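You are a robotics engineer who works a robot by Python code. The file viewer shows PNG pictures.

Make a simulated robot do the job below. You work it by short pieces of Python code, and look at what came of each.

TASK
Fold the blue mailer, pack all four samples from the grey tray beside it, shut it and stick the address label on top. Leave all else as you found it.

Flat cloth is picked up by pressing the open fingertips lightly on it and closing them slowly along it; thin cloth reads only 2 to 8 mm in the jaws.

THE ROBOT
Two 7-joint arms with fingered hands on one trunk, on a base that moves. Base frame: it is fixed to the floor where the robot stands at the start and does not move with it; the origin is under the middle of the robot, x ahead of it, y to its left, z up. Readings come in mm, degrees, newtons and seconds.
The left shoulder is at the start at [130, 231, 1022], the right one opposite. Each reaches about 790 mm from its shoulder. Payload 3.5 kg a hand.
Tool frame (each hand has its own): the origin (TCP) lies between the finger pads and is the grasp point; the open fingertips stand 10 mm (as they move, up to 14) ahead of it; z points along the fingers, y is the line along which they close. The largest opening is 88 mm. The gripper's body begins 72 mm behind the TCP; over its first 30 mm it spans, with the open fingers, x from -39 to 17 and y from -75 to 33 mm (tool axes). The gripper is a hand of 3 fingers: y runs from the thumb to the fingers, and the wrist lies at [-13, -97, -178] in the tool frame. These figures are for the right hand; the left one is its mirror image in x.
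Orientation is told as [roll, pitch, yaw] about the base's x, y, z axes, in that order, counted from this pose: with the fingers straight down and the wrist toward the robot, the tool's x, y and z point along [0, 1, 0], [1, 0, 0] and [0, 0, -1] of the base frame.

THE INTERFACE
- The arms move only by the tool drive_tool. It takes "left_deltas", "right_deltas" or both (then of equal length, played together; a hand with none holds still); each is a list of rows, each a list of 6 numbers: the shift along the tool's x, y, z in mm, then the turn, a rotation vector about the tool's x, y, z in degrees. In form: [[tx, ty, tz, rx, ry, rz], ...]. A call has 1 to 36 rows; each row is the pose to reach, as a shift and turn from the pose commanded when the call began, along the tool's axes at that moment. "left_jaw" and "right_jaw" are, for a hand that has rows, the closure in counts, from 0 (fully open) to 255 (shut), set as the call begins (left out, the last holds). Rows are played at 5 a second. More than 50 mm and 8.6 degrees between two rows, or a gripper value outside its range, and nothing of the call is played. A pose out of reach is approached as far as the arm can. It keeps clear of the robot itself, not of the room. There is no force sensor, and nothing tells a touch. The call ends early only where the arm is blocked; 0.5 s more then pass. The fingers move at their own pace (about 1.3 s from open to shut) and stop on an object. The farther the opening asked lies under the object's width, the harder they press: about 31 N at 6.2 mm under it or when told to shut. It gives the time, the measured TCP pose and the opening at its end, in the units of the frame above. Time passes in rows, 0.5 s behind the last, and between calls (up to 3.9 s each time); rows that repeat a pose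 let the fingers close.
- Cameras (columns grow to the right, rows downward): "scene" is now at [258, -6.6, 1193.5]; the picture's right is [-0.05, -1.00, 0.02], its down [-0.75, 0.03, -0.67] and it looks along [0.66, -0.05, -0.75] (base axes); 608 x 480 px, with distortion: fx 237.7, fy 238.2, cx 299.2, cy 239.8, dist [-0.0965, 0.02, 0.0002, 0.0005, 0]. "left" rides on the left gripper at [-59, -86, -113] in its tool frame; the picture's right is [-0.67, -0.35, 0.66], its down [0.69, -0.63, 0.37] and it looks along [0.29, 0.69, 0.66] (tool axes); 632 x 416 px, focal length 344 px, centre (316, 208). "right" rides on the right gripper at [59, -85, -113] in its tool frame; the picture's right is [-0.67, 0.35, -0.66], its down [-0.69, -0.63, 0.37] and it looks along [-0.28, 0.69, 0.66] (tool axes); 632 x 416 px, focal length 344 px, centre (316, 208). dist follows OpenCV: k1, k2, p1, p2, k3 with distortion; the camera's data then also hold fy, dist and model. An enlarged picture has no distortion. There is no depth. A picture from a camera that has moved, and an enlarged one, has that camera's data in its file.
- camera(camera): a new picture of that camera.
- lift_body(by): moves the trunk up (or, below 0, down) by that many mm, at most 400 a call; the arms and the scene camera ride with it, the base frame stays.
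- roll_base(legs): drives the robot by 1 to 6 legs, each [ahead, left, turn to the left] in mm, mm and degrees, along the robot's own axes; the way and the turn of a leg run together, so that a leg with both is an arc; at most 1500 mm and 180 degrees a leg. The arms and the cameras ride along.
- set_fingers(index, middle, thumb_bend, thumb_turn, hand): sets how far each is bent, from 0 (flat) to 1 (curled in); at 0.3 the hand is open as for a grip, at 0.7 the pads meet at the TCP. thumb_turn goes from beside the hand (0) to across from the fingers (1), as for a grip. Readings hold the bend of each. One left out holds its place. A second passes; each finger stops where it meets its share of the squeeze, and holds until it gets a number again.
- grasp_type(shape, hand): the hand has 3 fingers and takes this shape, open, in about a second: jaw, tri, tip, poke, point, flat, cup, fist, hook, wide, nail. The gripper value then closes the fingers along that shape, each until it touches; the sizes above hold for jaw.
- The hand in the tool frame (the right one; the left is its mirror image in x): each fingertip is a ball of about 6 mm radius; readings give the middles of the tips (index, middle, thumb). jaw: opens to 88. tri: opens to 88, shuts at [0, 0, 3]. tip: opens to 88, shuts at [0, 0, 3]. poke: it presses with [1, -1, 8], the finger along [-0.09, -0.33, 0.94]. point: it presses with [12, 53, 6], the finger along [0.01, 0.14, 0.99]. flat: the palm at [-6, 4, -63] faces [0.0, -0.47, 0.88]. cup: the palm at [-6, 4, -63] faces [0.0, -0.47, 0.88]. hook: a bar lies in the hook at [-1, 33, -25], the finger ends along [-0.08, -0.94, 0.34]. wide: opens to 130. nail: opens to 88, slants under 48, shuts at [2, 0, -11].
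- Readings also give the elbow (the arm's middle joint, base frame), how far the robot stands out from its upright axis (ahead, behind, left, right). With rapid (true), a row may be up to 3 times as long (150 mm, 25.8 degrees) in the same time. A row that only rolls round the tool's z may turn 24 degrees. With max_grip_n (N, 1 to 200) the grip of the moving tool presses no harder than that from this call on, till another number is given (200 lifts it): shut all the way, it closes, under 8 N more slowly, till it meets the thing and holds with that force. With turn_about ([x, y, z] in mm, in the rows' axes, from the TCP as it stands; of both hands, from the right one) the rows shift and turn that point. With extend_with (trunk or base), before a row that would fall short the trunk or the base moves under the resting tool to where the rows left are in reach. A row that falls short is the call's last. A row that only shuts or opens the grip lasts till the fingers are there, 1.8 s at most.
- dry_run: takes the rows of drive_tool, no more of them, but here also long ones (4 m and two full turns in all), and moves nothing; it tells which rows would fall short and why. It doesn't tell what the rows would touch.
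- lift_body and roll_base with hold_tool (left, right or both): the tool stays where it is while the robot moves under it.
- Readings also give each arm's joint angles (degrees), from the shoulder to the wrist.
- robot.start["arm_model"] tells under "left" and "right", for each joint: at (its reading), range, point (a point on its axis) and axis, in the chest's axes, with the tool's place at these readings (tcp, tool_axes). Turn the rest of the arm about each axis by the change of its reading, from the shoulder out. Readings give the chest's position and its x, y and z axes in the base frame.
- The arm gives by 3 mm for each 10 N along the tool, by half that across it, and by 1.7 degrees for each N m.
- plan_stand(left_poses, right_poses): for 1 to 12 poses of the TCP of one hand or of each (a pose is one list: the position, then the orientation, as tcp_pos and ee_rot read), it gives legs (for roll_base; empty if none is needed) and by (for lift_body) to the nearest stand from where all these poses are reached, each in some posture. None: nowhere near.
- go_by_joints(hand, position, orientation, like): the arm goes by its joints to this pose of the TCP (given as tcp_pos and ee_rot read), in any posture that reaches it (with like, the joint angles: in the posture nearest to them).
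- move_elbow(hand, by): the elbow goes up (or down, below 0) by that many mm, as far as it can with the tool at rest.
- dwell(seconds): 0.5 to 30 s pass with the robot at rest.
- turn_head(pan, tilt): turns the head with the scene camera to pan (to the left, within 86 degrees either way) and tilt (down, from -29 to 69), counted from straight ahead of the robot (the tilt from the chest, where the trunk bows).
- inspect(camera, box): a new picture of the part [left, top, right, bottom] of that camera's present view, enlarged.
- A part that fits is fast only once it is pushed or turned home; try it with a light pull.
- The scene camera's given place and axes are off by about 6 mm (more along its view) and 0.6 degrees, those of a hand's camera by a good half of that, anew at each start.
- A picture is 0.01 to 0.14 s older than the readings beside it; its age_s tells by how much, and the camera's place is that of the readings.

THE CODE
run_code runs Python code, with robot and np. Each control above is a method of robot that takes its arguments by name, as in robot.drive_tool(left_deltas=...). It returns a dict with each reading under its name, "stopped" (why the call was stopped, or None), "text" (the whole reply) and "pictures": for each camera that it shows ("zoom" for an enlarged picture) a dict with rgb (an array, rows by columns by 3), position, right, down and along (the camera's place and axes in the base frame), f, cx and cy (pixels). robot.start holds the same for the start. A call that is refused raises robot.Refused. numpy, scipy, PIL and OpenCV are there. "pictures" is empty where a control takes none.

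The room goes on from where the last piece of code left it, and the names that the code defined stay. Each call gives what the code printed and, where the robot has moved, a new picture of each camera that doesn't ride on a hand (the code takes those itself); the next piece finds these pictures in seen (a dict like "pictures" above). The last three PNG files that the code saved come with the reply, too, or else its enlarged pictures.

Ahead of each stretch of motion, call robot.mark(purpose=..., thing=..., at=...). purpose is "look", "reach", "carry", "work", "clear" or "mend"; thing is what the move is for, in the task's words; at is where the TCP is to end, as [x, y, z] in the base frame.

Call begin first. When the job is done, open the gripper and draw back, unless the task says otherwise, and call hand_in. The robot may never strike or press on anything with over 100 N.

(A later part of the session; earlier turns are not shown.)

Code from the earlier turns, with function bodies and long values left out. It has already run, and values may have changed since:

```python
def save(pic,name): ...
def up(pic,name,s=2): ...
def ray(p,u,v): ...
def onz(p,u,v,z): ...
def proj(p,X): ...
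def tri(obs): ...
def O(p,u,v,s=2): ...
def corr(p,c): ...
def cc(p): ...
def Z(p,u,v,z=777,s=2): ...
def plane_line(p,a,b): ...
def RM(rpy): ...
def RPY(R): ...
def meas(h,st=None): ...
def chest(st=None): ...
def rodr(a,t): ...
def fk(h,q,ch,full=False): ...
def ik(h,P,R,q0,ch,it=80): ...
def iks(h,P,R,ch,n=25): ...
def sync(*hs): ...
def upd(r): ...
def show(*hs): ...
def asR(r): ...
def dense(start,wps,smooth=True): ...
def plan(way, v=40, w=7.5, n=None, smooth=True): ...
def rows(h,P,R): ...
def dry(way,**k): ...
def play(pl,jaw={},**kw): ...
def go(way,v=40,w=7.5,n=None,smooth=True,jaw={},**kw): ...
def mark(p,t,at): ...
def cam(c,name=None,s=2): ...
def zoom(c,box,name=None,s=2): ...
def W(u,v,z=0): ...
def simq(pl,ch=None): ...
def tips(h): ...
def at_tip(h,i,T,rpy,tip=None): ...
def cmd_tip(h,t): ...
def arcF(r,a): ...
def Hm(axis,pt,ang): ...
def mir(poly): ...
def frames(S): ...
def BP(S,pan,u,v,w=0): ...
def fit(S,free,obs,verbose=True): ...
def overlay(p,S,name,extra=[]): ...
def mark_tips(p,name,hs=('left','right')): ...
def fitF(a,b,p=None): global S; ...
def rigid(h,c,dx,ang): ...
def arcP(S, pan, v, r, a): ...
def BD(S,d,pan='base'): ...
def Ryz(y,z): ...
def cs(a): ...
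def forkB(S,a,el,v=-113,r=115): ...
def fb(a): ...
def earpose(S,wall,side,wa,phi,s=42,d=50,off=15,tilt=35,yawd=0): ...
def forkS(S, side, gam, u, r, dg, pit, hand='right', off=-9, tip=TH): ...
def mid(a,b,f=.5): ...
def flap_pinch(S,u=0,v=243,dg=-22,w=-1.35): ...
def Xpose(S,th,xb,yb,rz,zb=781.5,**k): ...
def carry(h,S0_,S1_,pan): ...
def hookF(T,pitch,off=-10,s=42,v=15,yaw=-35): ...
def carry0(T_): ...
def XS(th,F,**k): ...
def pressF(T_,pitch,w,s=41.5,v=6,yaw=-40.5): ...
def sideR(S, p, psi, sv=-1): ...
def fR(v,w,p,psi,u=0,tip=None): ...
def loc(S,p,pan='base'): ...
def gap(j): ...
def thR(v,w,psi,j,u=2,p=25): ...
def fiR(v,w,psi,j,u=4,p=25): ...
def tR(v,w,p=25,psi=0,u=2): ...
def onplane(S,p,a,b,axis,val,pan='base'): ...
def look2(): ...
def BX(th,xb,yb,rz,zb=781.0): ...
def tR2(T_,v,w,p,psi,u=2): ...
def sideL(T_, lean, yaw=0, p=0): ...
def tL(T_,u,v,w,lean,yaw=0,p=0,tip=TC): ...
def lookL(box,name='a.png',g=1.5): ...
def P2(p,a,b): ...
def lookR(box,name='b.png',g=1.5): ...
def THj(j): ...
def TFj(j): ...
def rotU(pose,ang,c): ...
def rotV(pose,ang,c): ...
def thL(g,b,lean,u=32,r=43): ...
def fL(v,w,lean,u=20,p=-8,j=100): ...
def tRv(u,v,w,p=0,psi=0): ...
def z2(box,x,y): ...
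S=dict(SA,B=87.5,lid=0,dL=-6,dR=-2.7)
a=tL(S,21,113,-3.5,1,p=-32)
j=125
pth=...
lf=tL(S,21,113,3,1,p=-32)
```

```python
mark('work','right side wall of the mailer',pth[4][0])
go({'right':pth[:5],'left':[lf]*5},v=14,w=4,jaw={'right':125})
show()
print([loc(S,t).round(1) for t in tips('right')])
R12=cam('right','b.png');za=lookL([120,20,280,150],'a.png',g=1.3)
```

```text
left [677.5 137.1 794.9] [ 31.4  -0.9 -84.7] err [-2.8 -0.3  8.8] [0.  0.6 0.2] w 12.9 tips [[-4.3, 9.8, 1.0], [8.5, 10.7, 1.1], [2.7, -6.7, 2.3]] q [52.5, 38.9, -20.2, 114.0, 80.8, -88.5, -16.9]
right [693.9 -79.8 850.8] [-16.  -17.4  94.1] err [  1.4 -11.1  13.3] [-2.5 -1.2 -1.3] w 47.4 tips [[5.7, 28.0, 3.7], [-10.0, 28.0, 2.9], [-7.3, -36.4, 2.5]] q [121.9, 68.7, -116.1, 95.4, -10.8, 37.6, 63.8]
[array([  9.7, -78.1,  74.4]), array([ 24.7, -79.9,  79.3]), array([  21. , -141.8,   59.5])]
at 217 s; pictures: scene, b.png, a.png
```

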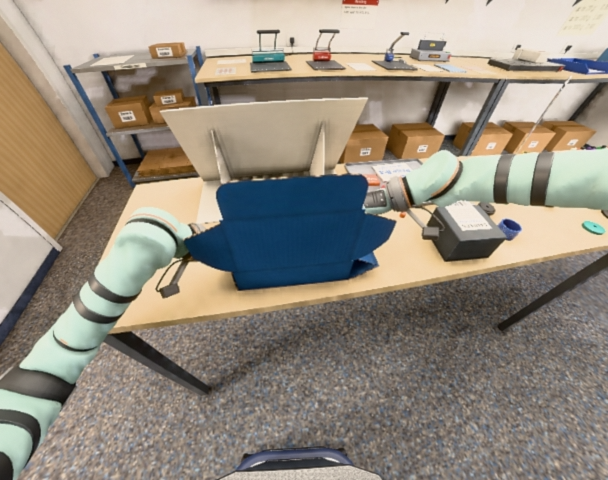

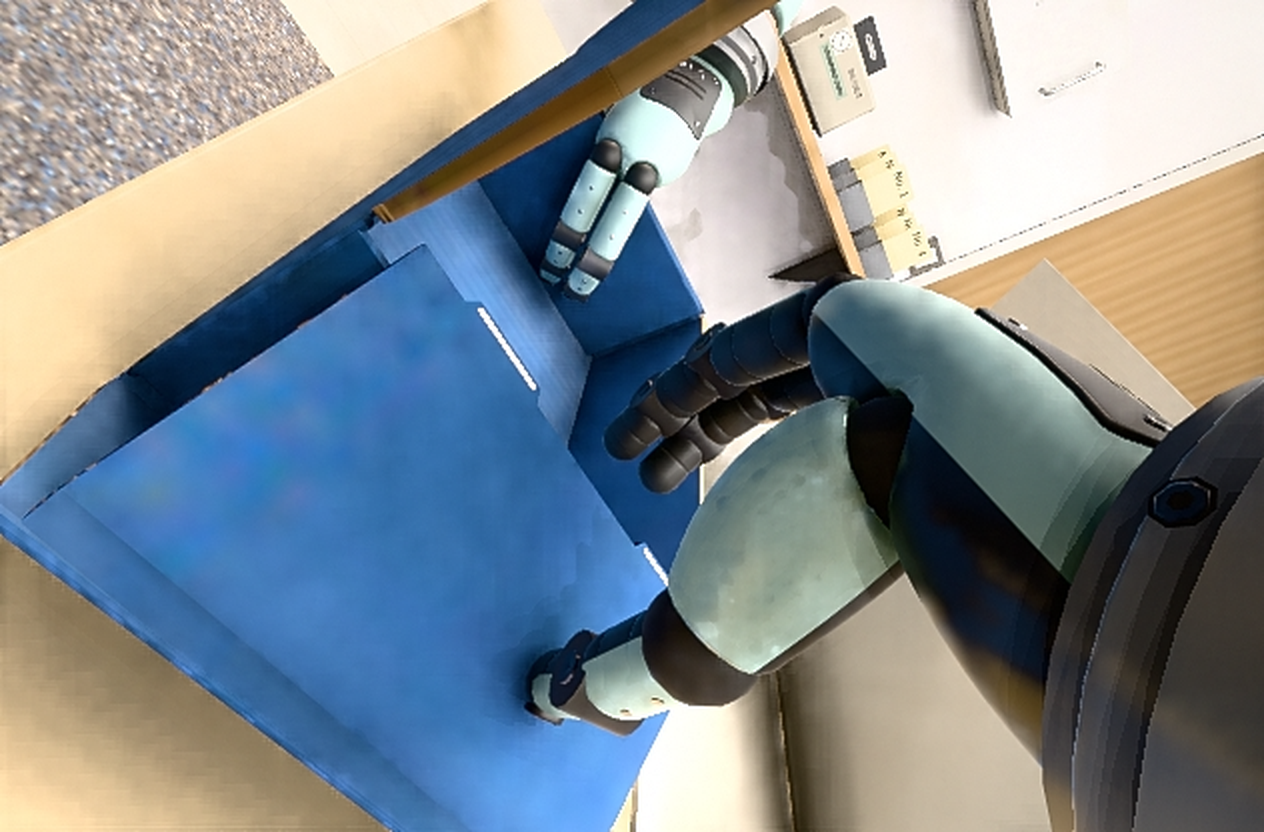

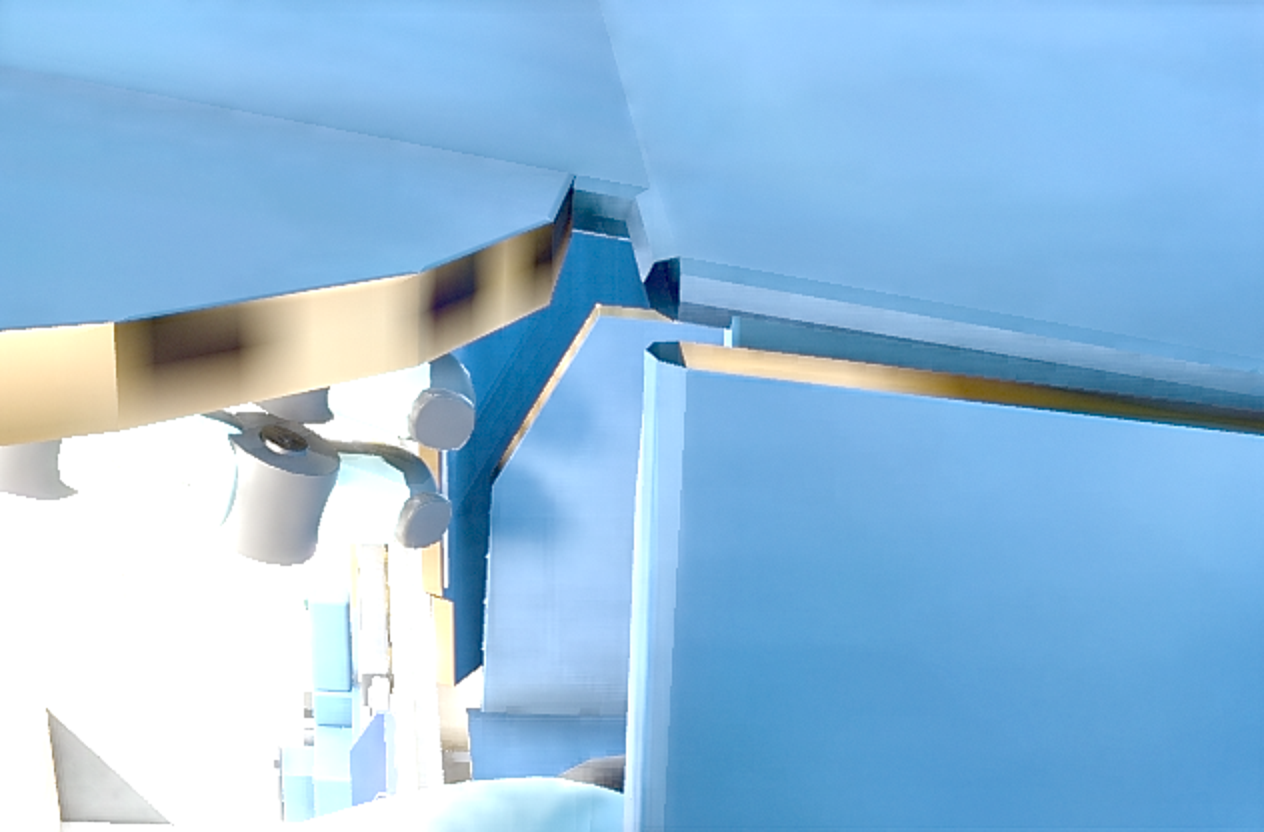

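```python
ob=[(('iR',-61.3,-255.4,-2.7),R12,422,245),(('iR',-46,-257.5,-2.7),R12,482,308),(('iR',-25,-257.5,-2.7),R12,535,388),(('iR',25,-257.5,-2.7),R12,645,548),(('iR',-64,-189,-2.7),R12,57,490),
(('oR',-68,-183,-1.3),R12,0,485),(('oR',-68,-115.2,-1.3),R12,128,375),(('B',-132.5,-111,-1.3),R12,362,233),(('F',134.8,111,0),R12,703,316)]
T=fit(dict(S,oR=30,bR=50,iR=80),['x','y','rz','oR','bR','iR'],ob)
overlay(R12,T,'b.png')
L12=cam('left');overlay(L12,T,'a.png')
for k,pt in [('oR',(0,-183)),('iR',(0,-189)),('iR',(0,-258))]: print(loc(T,BP(T,k,*pt)).round(0))
zc=zoom('scene',[310,170,470,295],'c.png')
```

```text
{'x': 671.9, 'y': 25.1, 'z': 780.6, 'rz': 3.6, 'ry': 0.0, 'rx': 0.0, 'F': 88.1, 'B': 87.5, 'FeL': 95.0, 'FeR': 78.0, 'lid': 0.0, 'dR': -2.7, 'BeR': 78.0, 'BeL': 95.0, 'dL': -6.0, 'oR': 34.9, 'bR': 42.5, 'iR': 79.7, 'oL': 87.9, 'iL': 108.3, 'bL': 45.1} res [ 3.  4.  3.  5.  7.  1.  8. 21.  2.]
[   0. -171.   39.]
[   0. -172.   45.]
[   0. -108.   71.]
at 217 s; pictures: b.png, a.png, c.png
```

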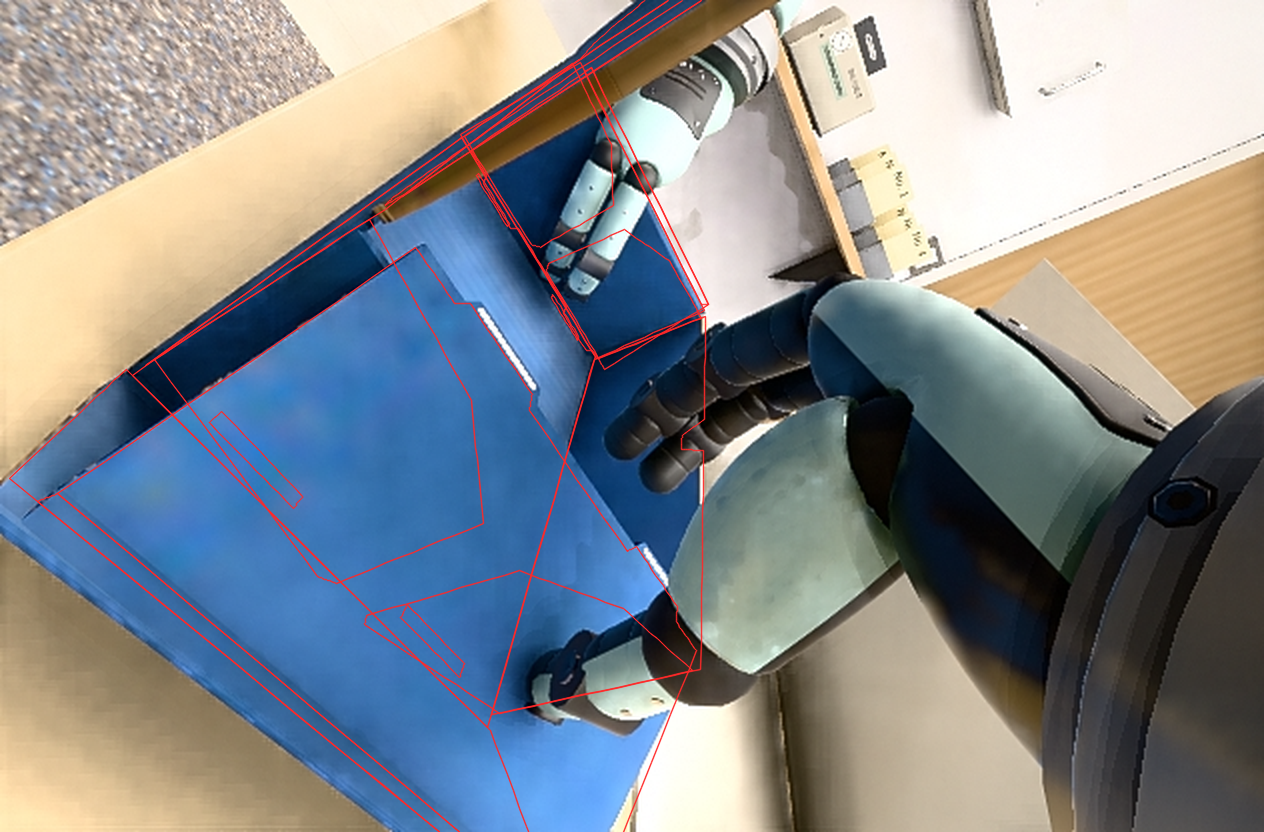

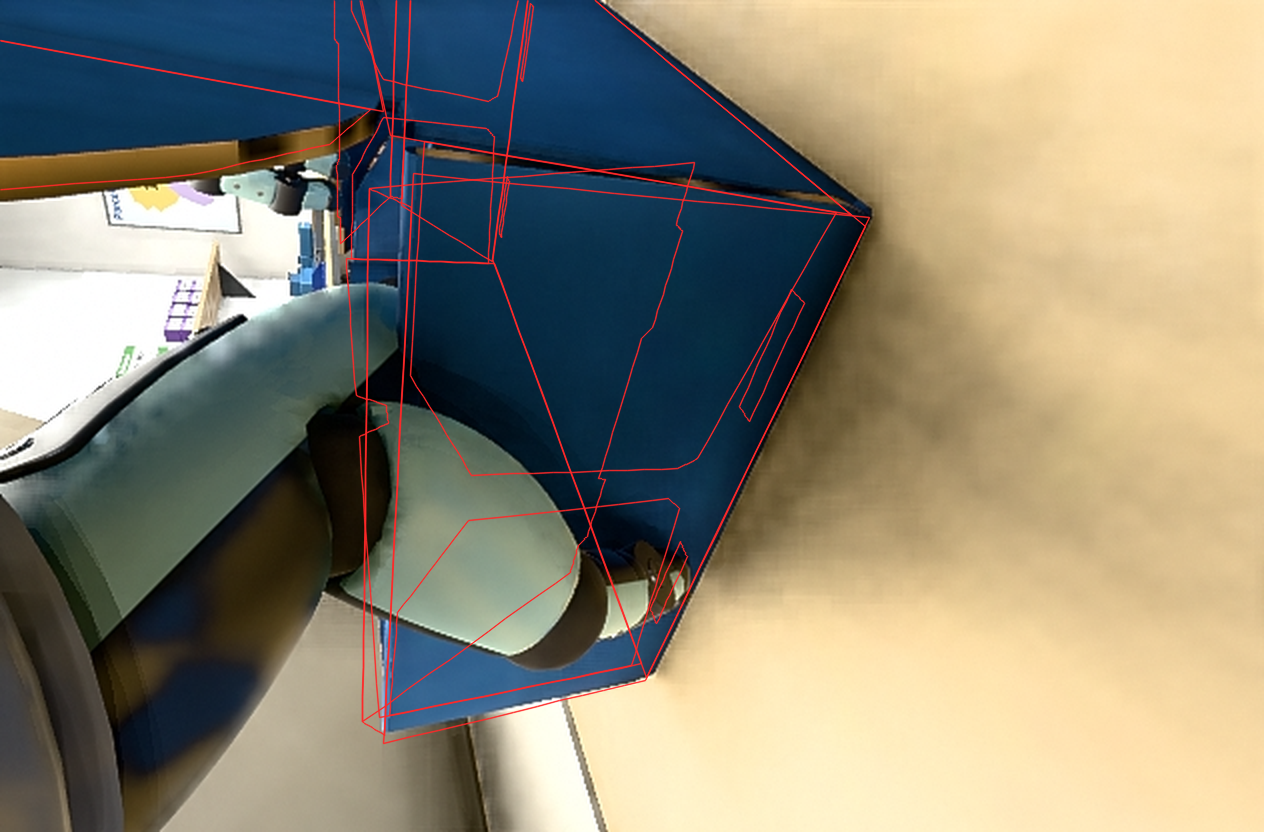

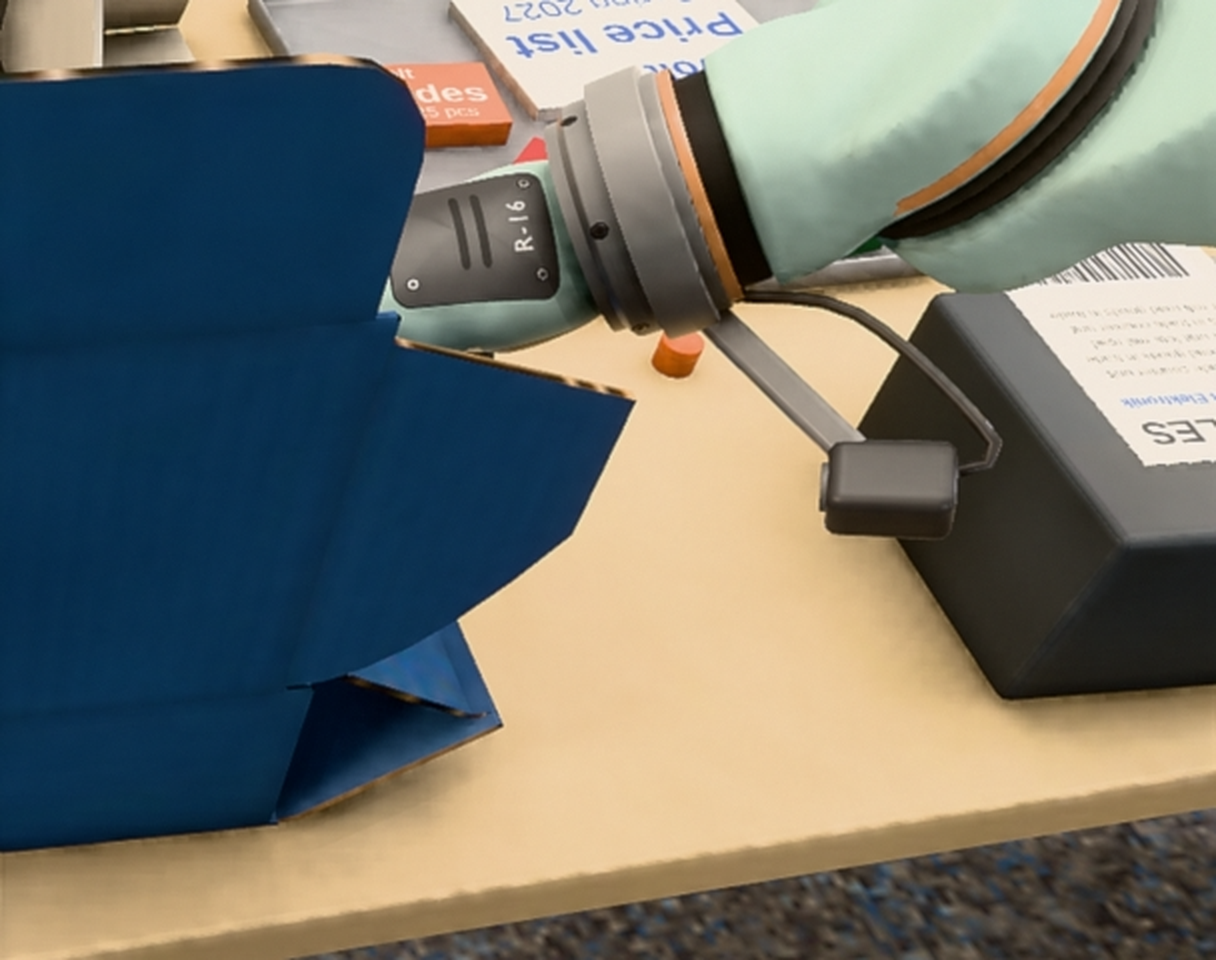

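```python
S=dict(T)
TH0=np.array([0,-50,1.])
def th0(v,w,psi,p,u=14): return at_tip('right',2,BP(S,'base',u,v,w),sideR(S,p,psi),TH0)
pth=[th0(-158,82,24,-12),th0(-186,72,31,-10),th0(-189,40,34,-10),th0(-157,34,34,-10),th0(-141,45,32,-11),th0(-127,50,28,-12)]
dry({'right':pth})
mark('mend','right side wall of the mailer',pth[-1][0])
go({'right':pth},v=[14,20,20,16,12,12],w=5,jaw={'right':0})
show()
print([loc(S,t).round(1) for t in tips('right')])
R13=cam('right','b.png');za=lookL([120,20,280,150],'a.png',g=1.3)
```

```text
5 rows: every row is in reach
right fingertips at the last pose, as now bent (base frame): [[686.0, -30.0, 864.0], [700.0, -31.0, 868.0], [700.0, -86.0, 839.0]]
left [678.9 136.1 795.4] [ 31.3  -1.2 -84.8] err [-1.4 -1.3  9.3] [-0.3  0.7  0.1] w 13.0 tips [[-5.0, 9.9, 0.8], [8.8, 12.5, 0.4], [2.7, -6.7, 2.3]] q [53.1, 39.3, -20.2, 115.2, 81.2, -89.2, -15.4]
right [690.6 -55.9 855.6] [-12.2 -27.7  93.8] err [-0.1  0.   1.2] [-0.3 -0.2  0.1] w 78.8 tips [[4.8, 48.9, 2.5], [-9.1, 50.1, 4.4], [0.6, -49.7, 1.3]] q [116.0, 68.7, -109.7, 94.0, -1.8, 42.5, 56.3]
[array([  9.3, -37.5,  95.6]), array([ 23.4, -36.9,  97.2]), array([  13.4, -126.6,   51.2])]
at 220 s; pictures: scene, b.png, a.png
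```

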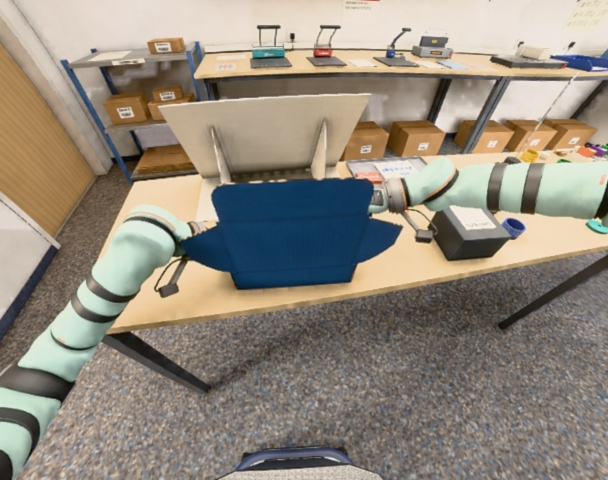

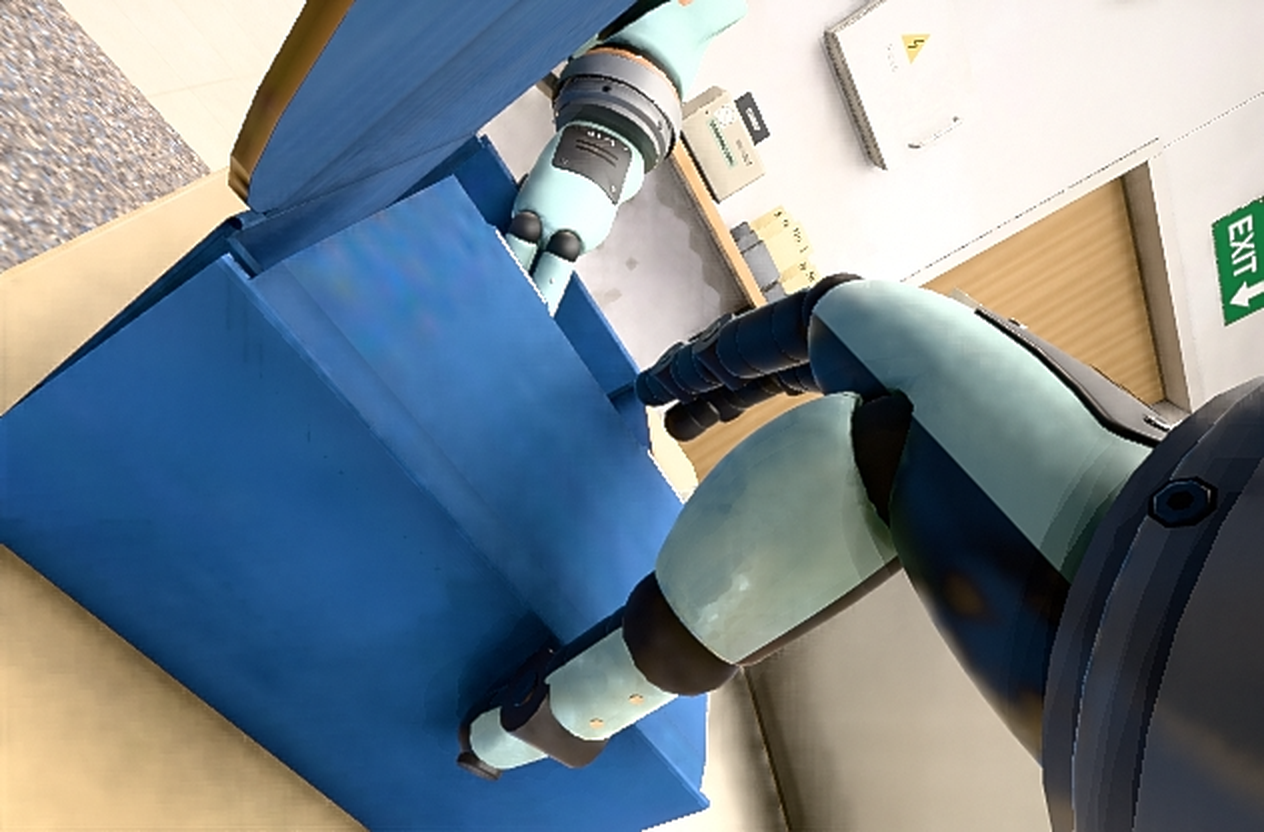

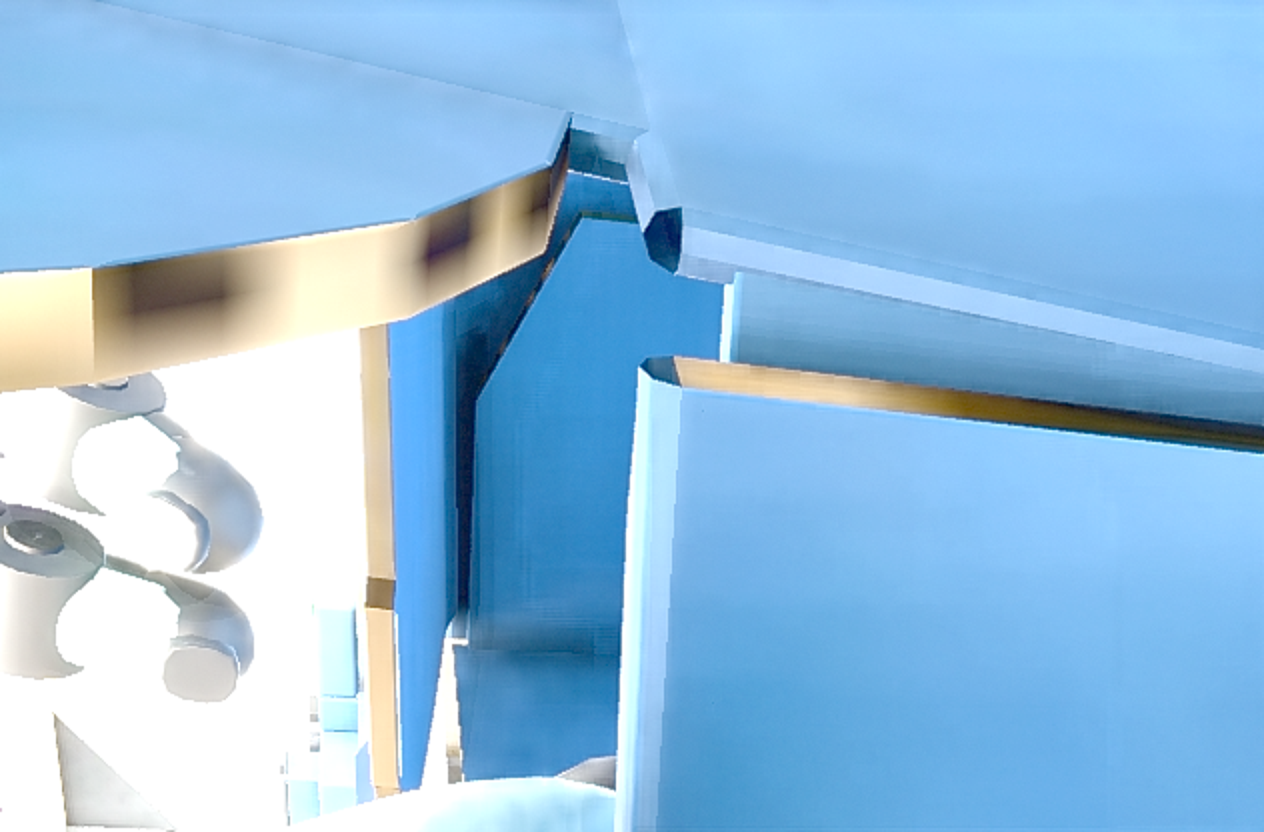

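```python
ob=[(('iR',-61.3,-255.4,-2.7),R13,455,175),(('iR',-64,-189,-2.7),R13,283,260),(('oR',-68,-183,-2.7),R13,218,262),(('oR',68,-183,-2.7),R13,706,806),(('B',-132.5,-111,-2.7),R13,232,220),(('F',134.8,111,0),R13,637,374),(('oL',-68,183,-1.3),R13,484,137)]
T=fit(dict(S,oR=88,bR=35,iR=60,bL=90,iL=90,oL=90),['x','y','rz','oR','bR','iR','B'],ob)
overlay(R13,T,'b.png')
zs=zoom('scene',[170,130,430,335],'c.png')
for k,pt in [('oR',(0,-183)),('iR',(0,-189)),('iR',(0,-258))]: print(loc(T,BP(T,k,*pt)).round(0))
```

```text
{'x': 667.8, 'y': 25.6, 'z': 780.6, 'rz': 2.1, 'ry': 0.0, 'rx': 0.0, 'F': 88.1, 'B': 86.9, 'FeL': 95.0, 'FeR': 78.0, 'lid': 0.0, 'dR': -2.7, 'BeR': 78.0, 'BeL': 95.0, 'dL': -6.0, 'oR': 84.5, 'bR': 89.6, 'iR': -5.6, 'oL': 90.0, 'iL': 90.0, 'bL': 90.0} res [2. 1. 1. 8. 1. 8. 5.]
[   0. -122.   68.]
[   0. -116.   68.]
[  0. -48.  82.]
at 222 s; pictures: b.png, c.png
```

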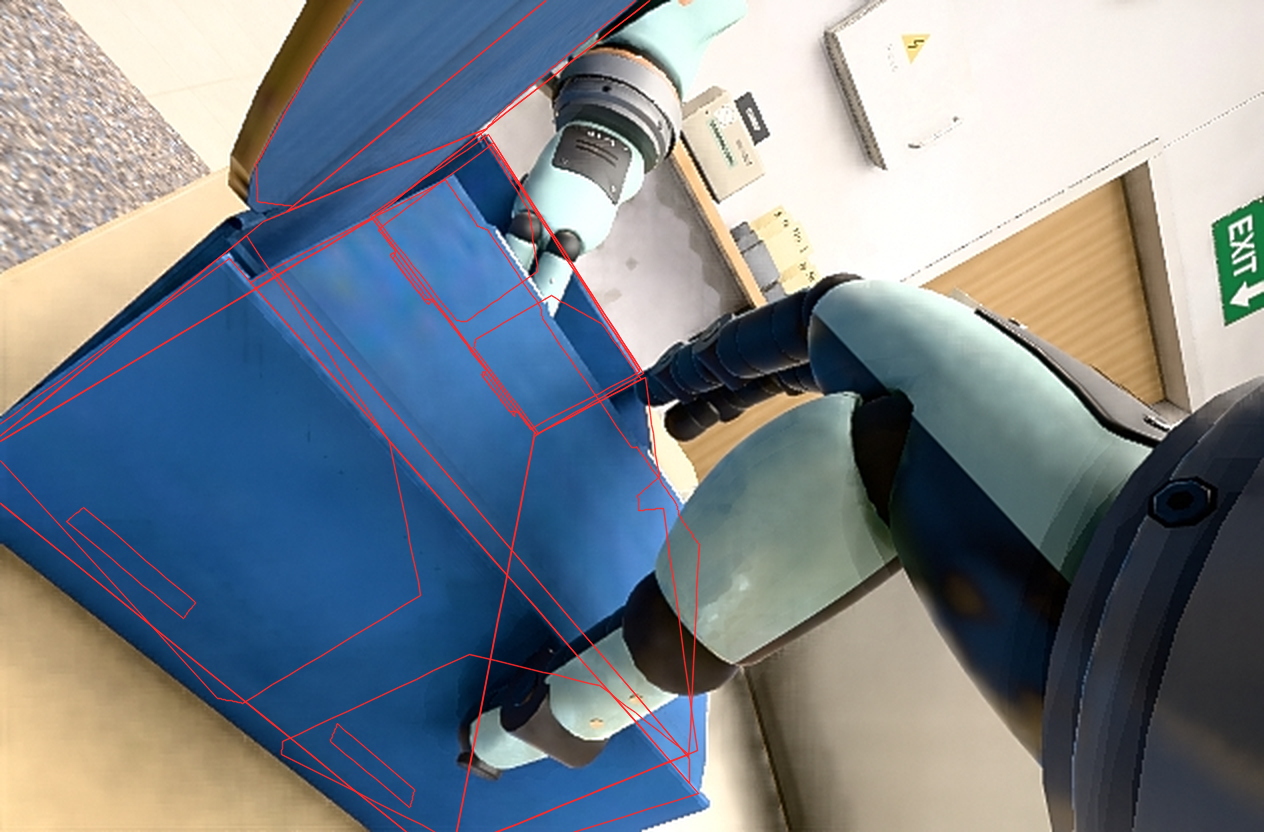

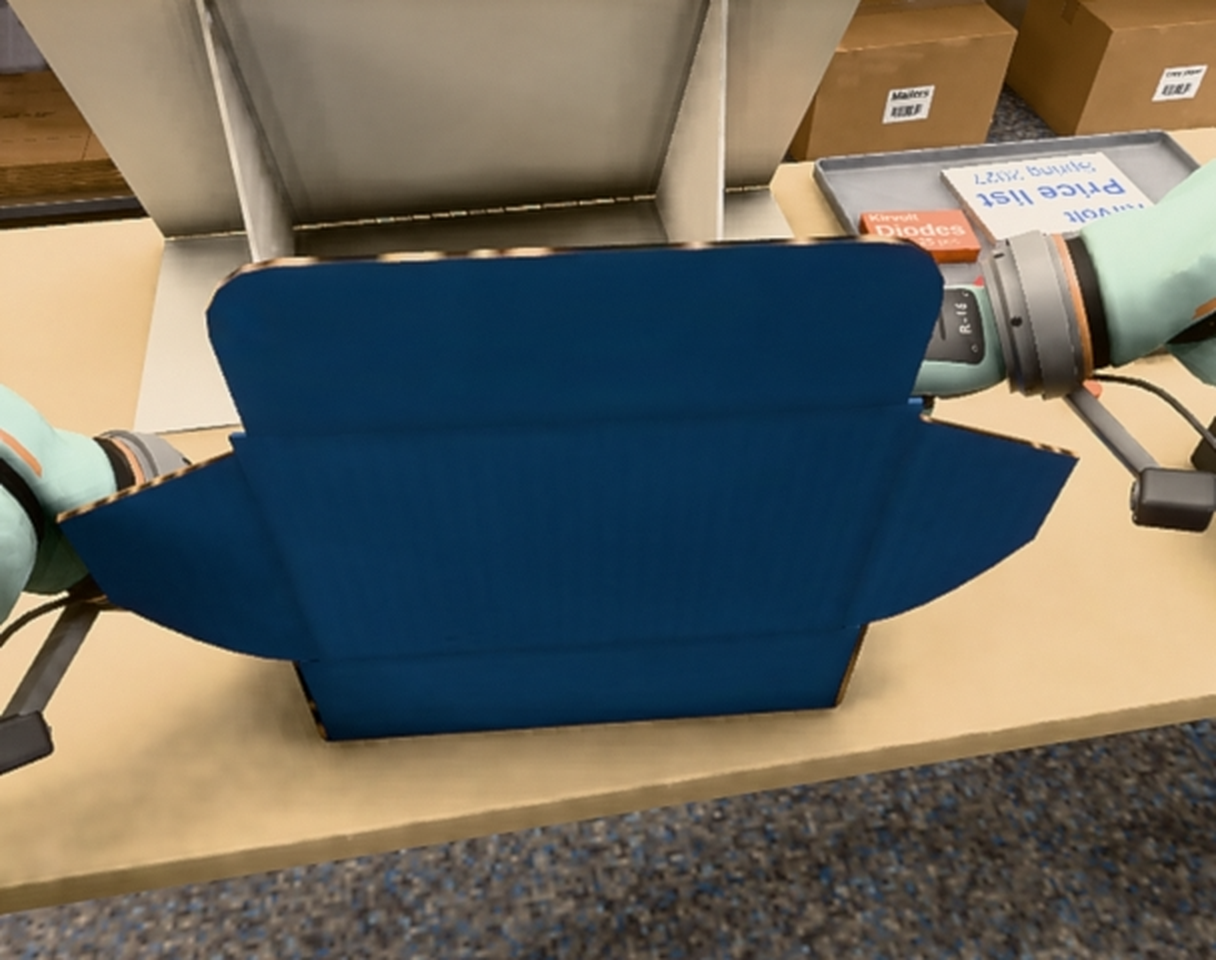

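```python
S=dict(T,bR=35,iR=50)
j=125
pth=[thR(-126,58,32,j,u=14,p=-13),thR(-125,46,21,j,u=15,p=-17),thR(-123.5,31,13,j,u=16,p=-22)]
mark('work','right side wall of the mailer',pth[-1][0])
go({'right':pth},v=[6,12,12],w=4.5,jaw={'right':j})
show()
print([loc(S,t).round(1) for t in tips('right')])
R14=cam('right','b.png');za=lookL([120,20,280,150],'a.png',g=1.3)
```

```text
left [678.8 136.4 794.9] [ 31.2  -1.  -84.8] err [-1.5 -1.   8.8] [-0.1  0.8  0.1] w 12.7 tips [[-5.0, 9.9, 0.8], [8.8, 12.5, 0.4], [2.7, -6.7, 2.3]] q [53.2, 39.3, -20.3, 115.0, 81.2, -89.3, -15.4]
right [688.7 -68.3 825.3] [-22.2 -12.7  91.9] err [ 2.8 -2.9  4.5] [-0.3 -0.2 -0.2] w 22.0 tips [[5.1, 6.4, 1.3], [-9.6, 9.8, 1.6], [-4.2, -25.5, 1.8]] q [125.4, 68.5, -120.9, 105.0, -6.0, 18.9, 65.4]
[array([ 13.4, -88.5,  43.5]), array([ 27.3, -86.4,  49.4]), array([  22.2, -120.7,   39.4])]
at 225 s; pictures: scene, b.png, a.png
```

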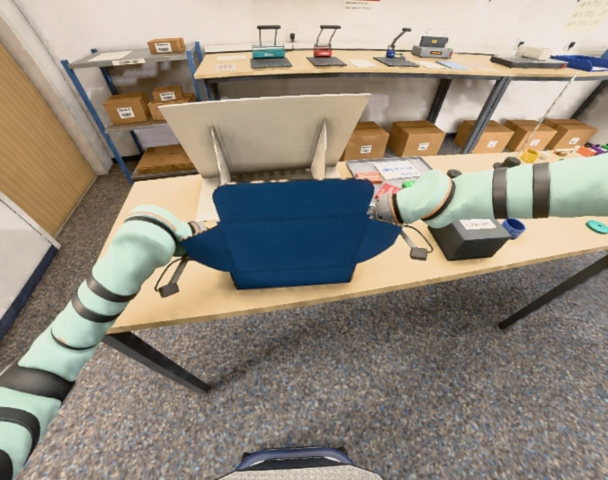

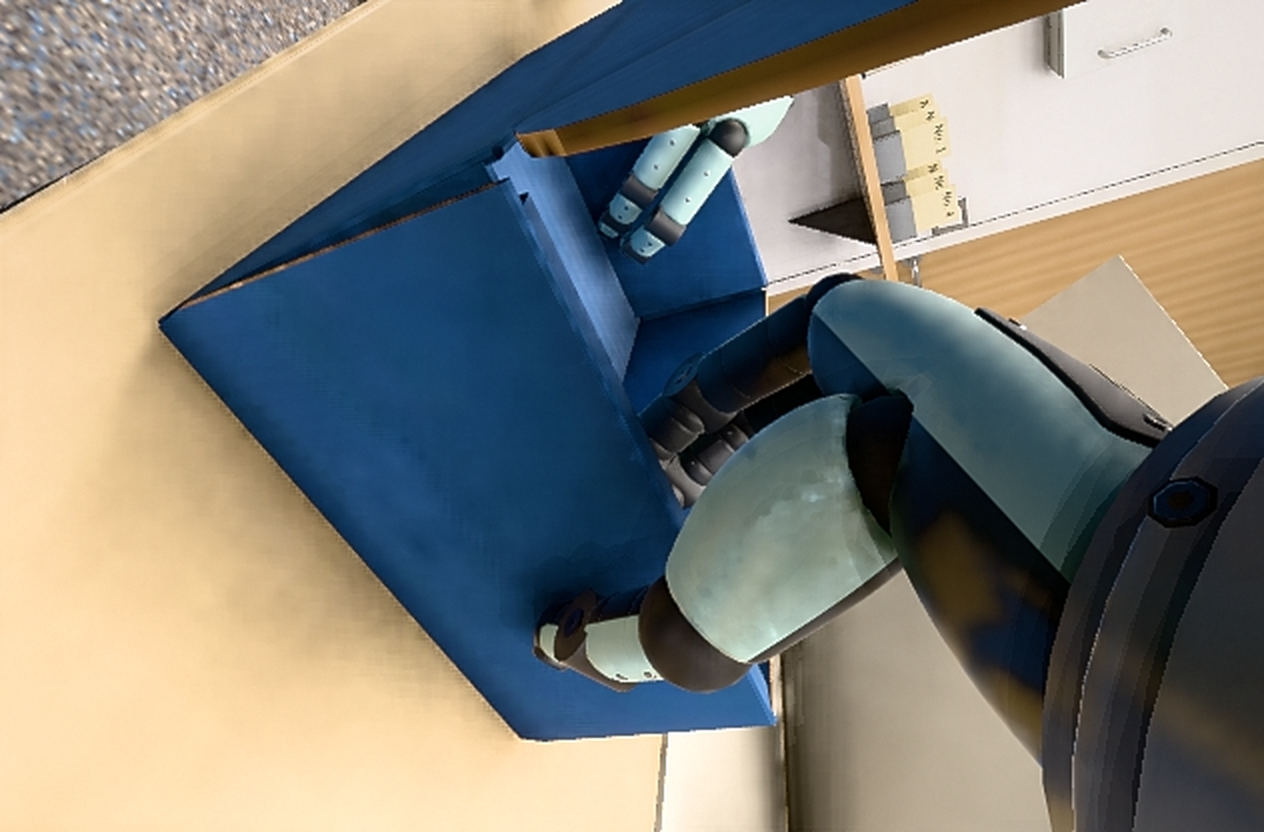

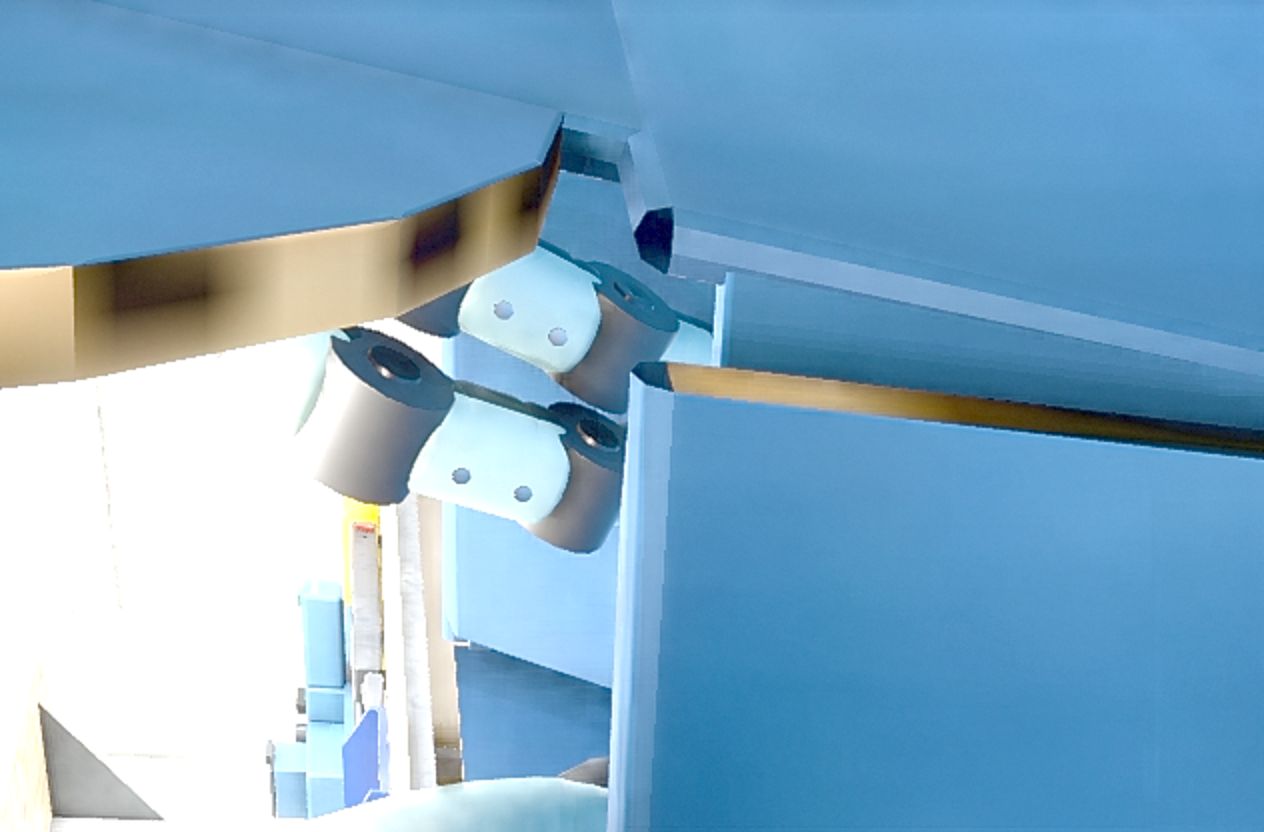

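```python
a=tRv(17,-104,30,p=-25,psi=9);b=tRv(18,-112,21,p=-28,psi=4)
mark('work','right side wall of the mailer',b[0])
go({'right':[a,b]},n=6,jaw={'right':255})
show()
print([loc(S,t).round(1) for t in tips('right')])
R15=cam('right','b.png');za=lookL([120,20,280,150],'a.png',g=1.3)
```

```text
left [677.2 137.4 793. ] [ 31.   -0.9 -84.4] err [-3.1 -0.   6.9] [0.  1.  0.5] w 12.7 tips [[-4.2, 11.1, 1.3], [8.8, 12.5, 0.4], [2.4, -4.1, 1.2]] q [53.6, 38.9, -20.8, 114.4, 80.9, -89.6, -14.9]
right [686.9 -75.9 818.8] [-28.6  -4.9  92.4] err [-1.3  8.9 14.8] [ 0.9 -0.6  0.3] w 12.5 tips [[3.7, 8.9, 3.3], [-10.1, 7.8, 1.3], [-2.5, -18.1, 0.5]] q [131.5, 66.4, -128.5, 108.9, -7.7, 9.3, 67.7]
[array([ 13.9, -93.8,  34.7]), array([ 25.1, -95.6,  43. ]), array([  18.2, -121.4,   37.8])]
at 227 s; pictures: scene, b.png, a.png
```

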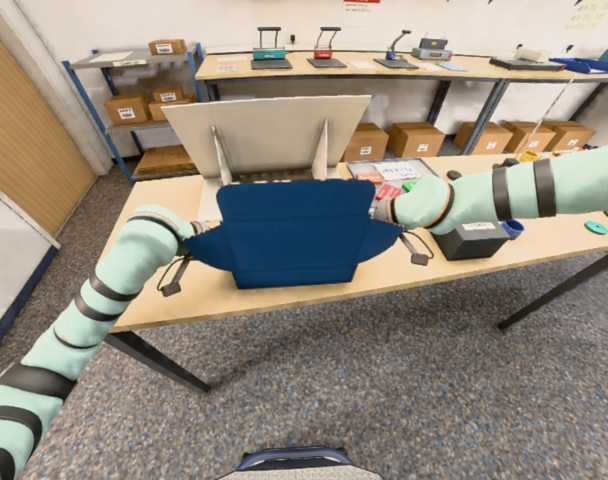

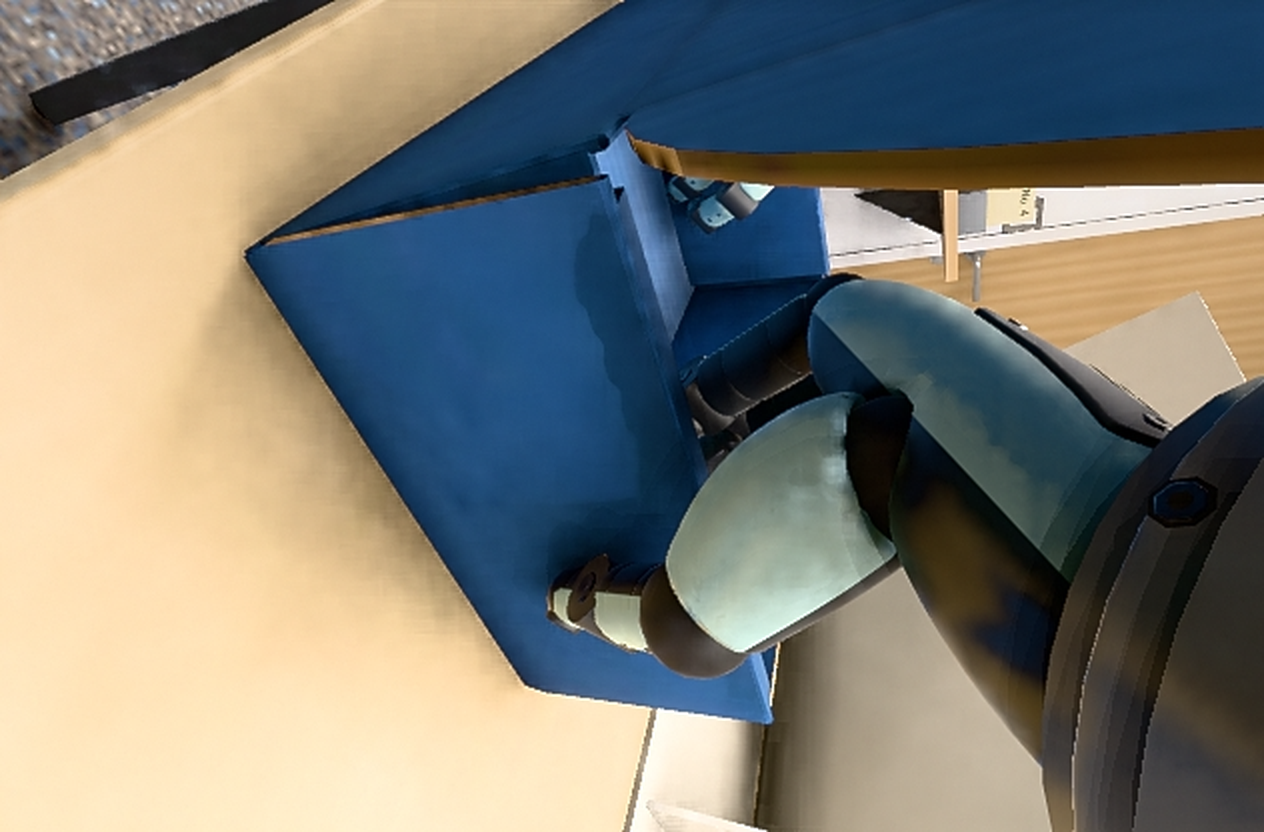

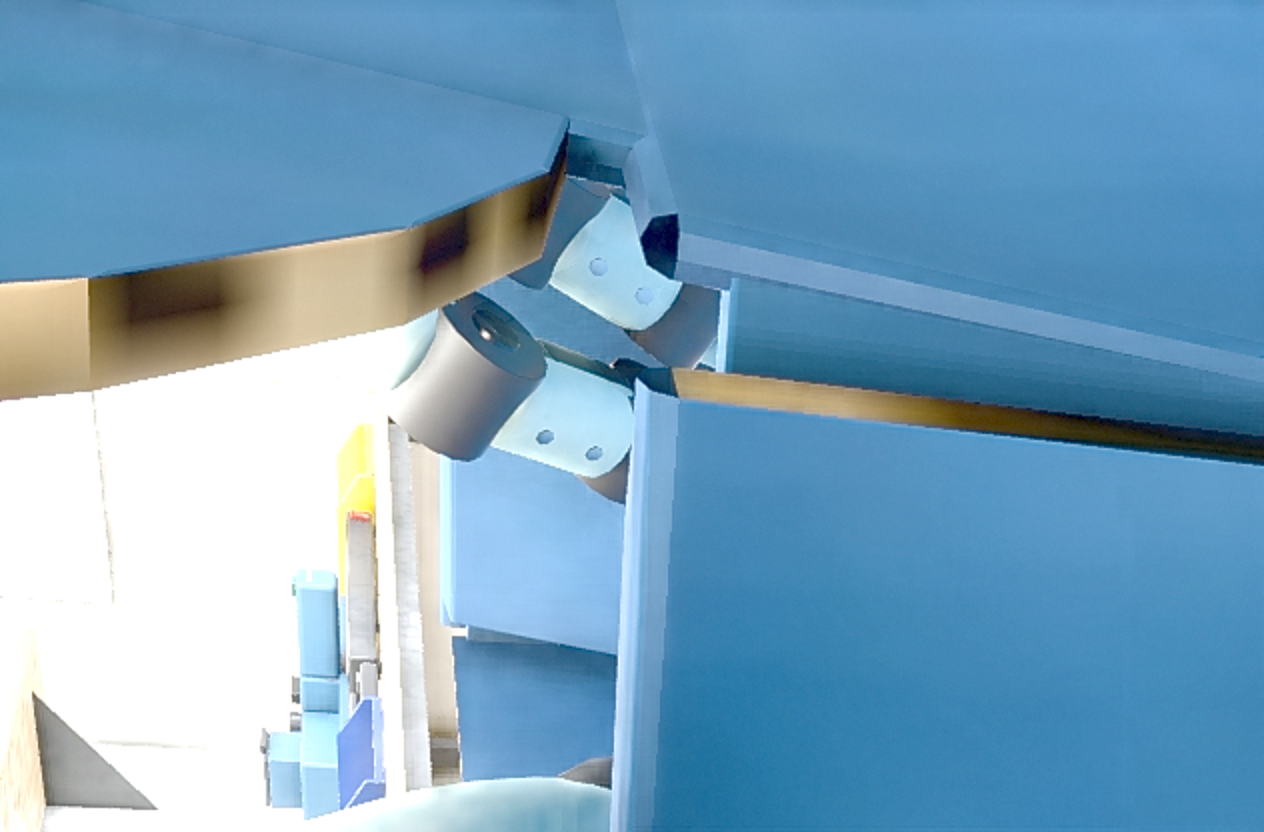

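```python
zb=lookR([270,50,370,116],'b.png',g=1.7);zc=lookR([330,300,430,366],'c.png',g=1.2);za=lookL([150,100,230,152],'a.png',g=1.2)
```

```text
at 227 s; pictures: b.png, c.png, a.png
```

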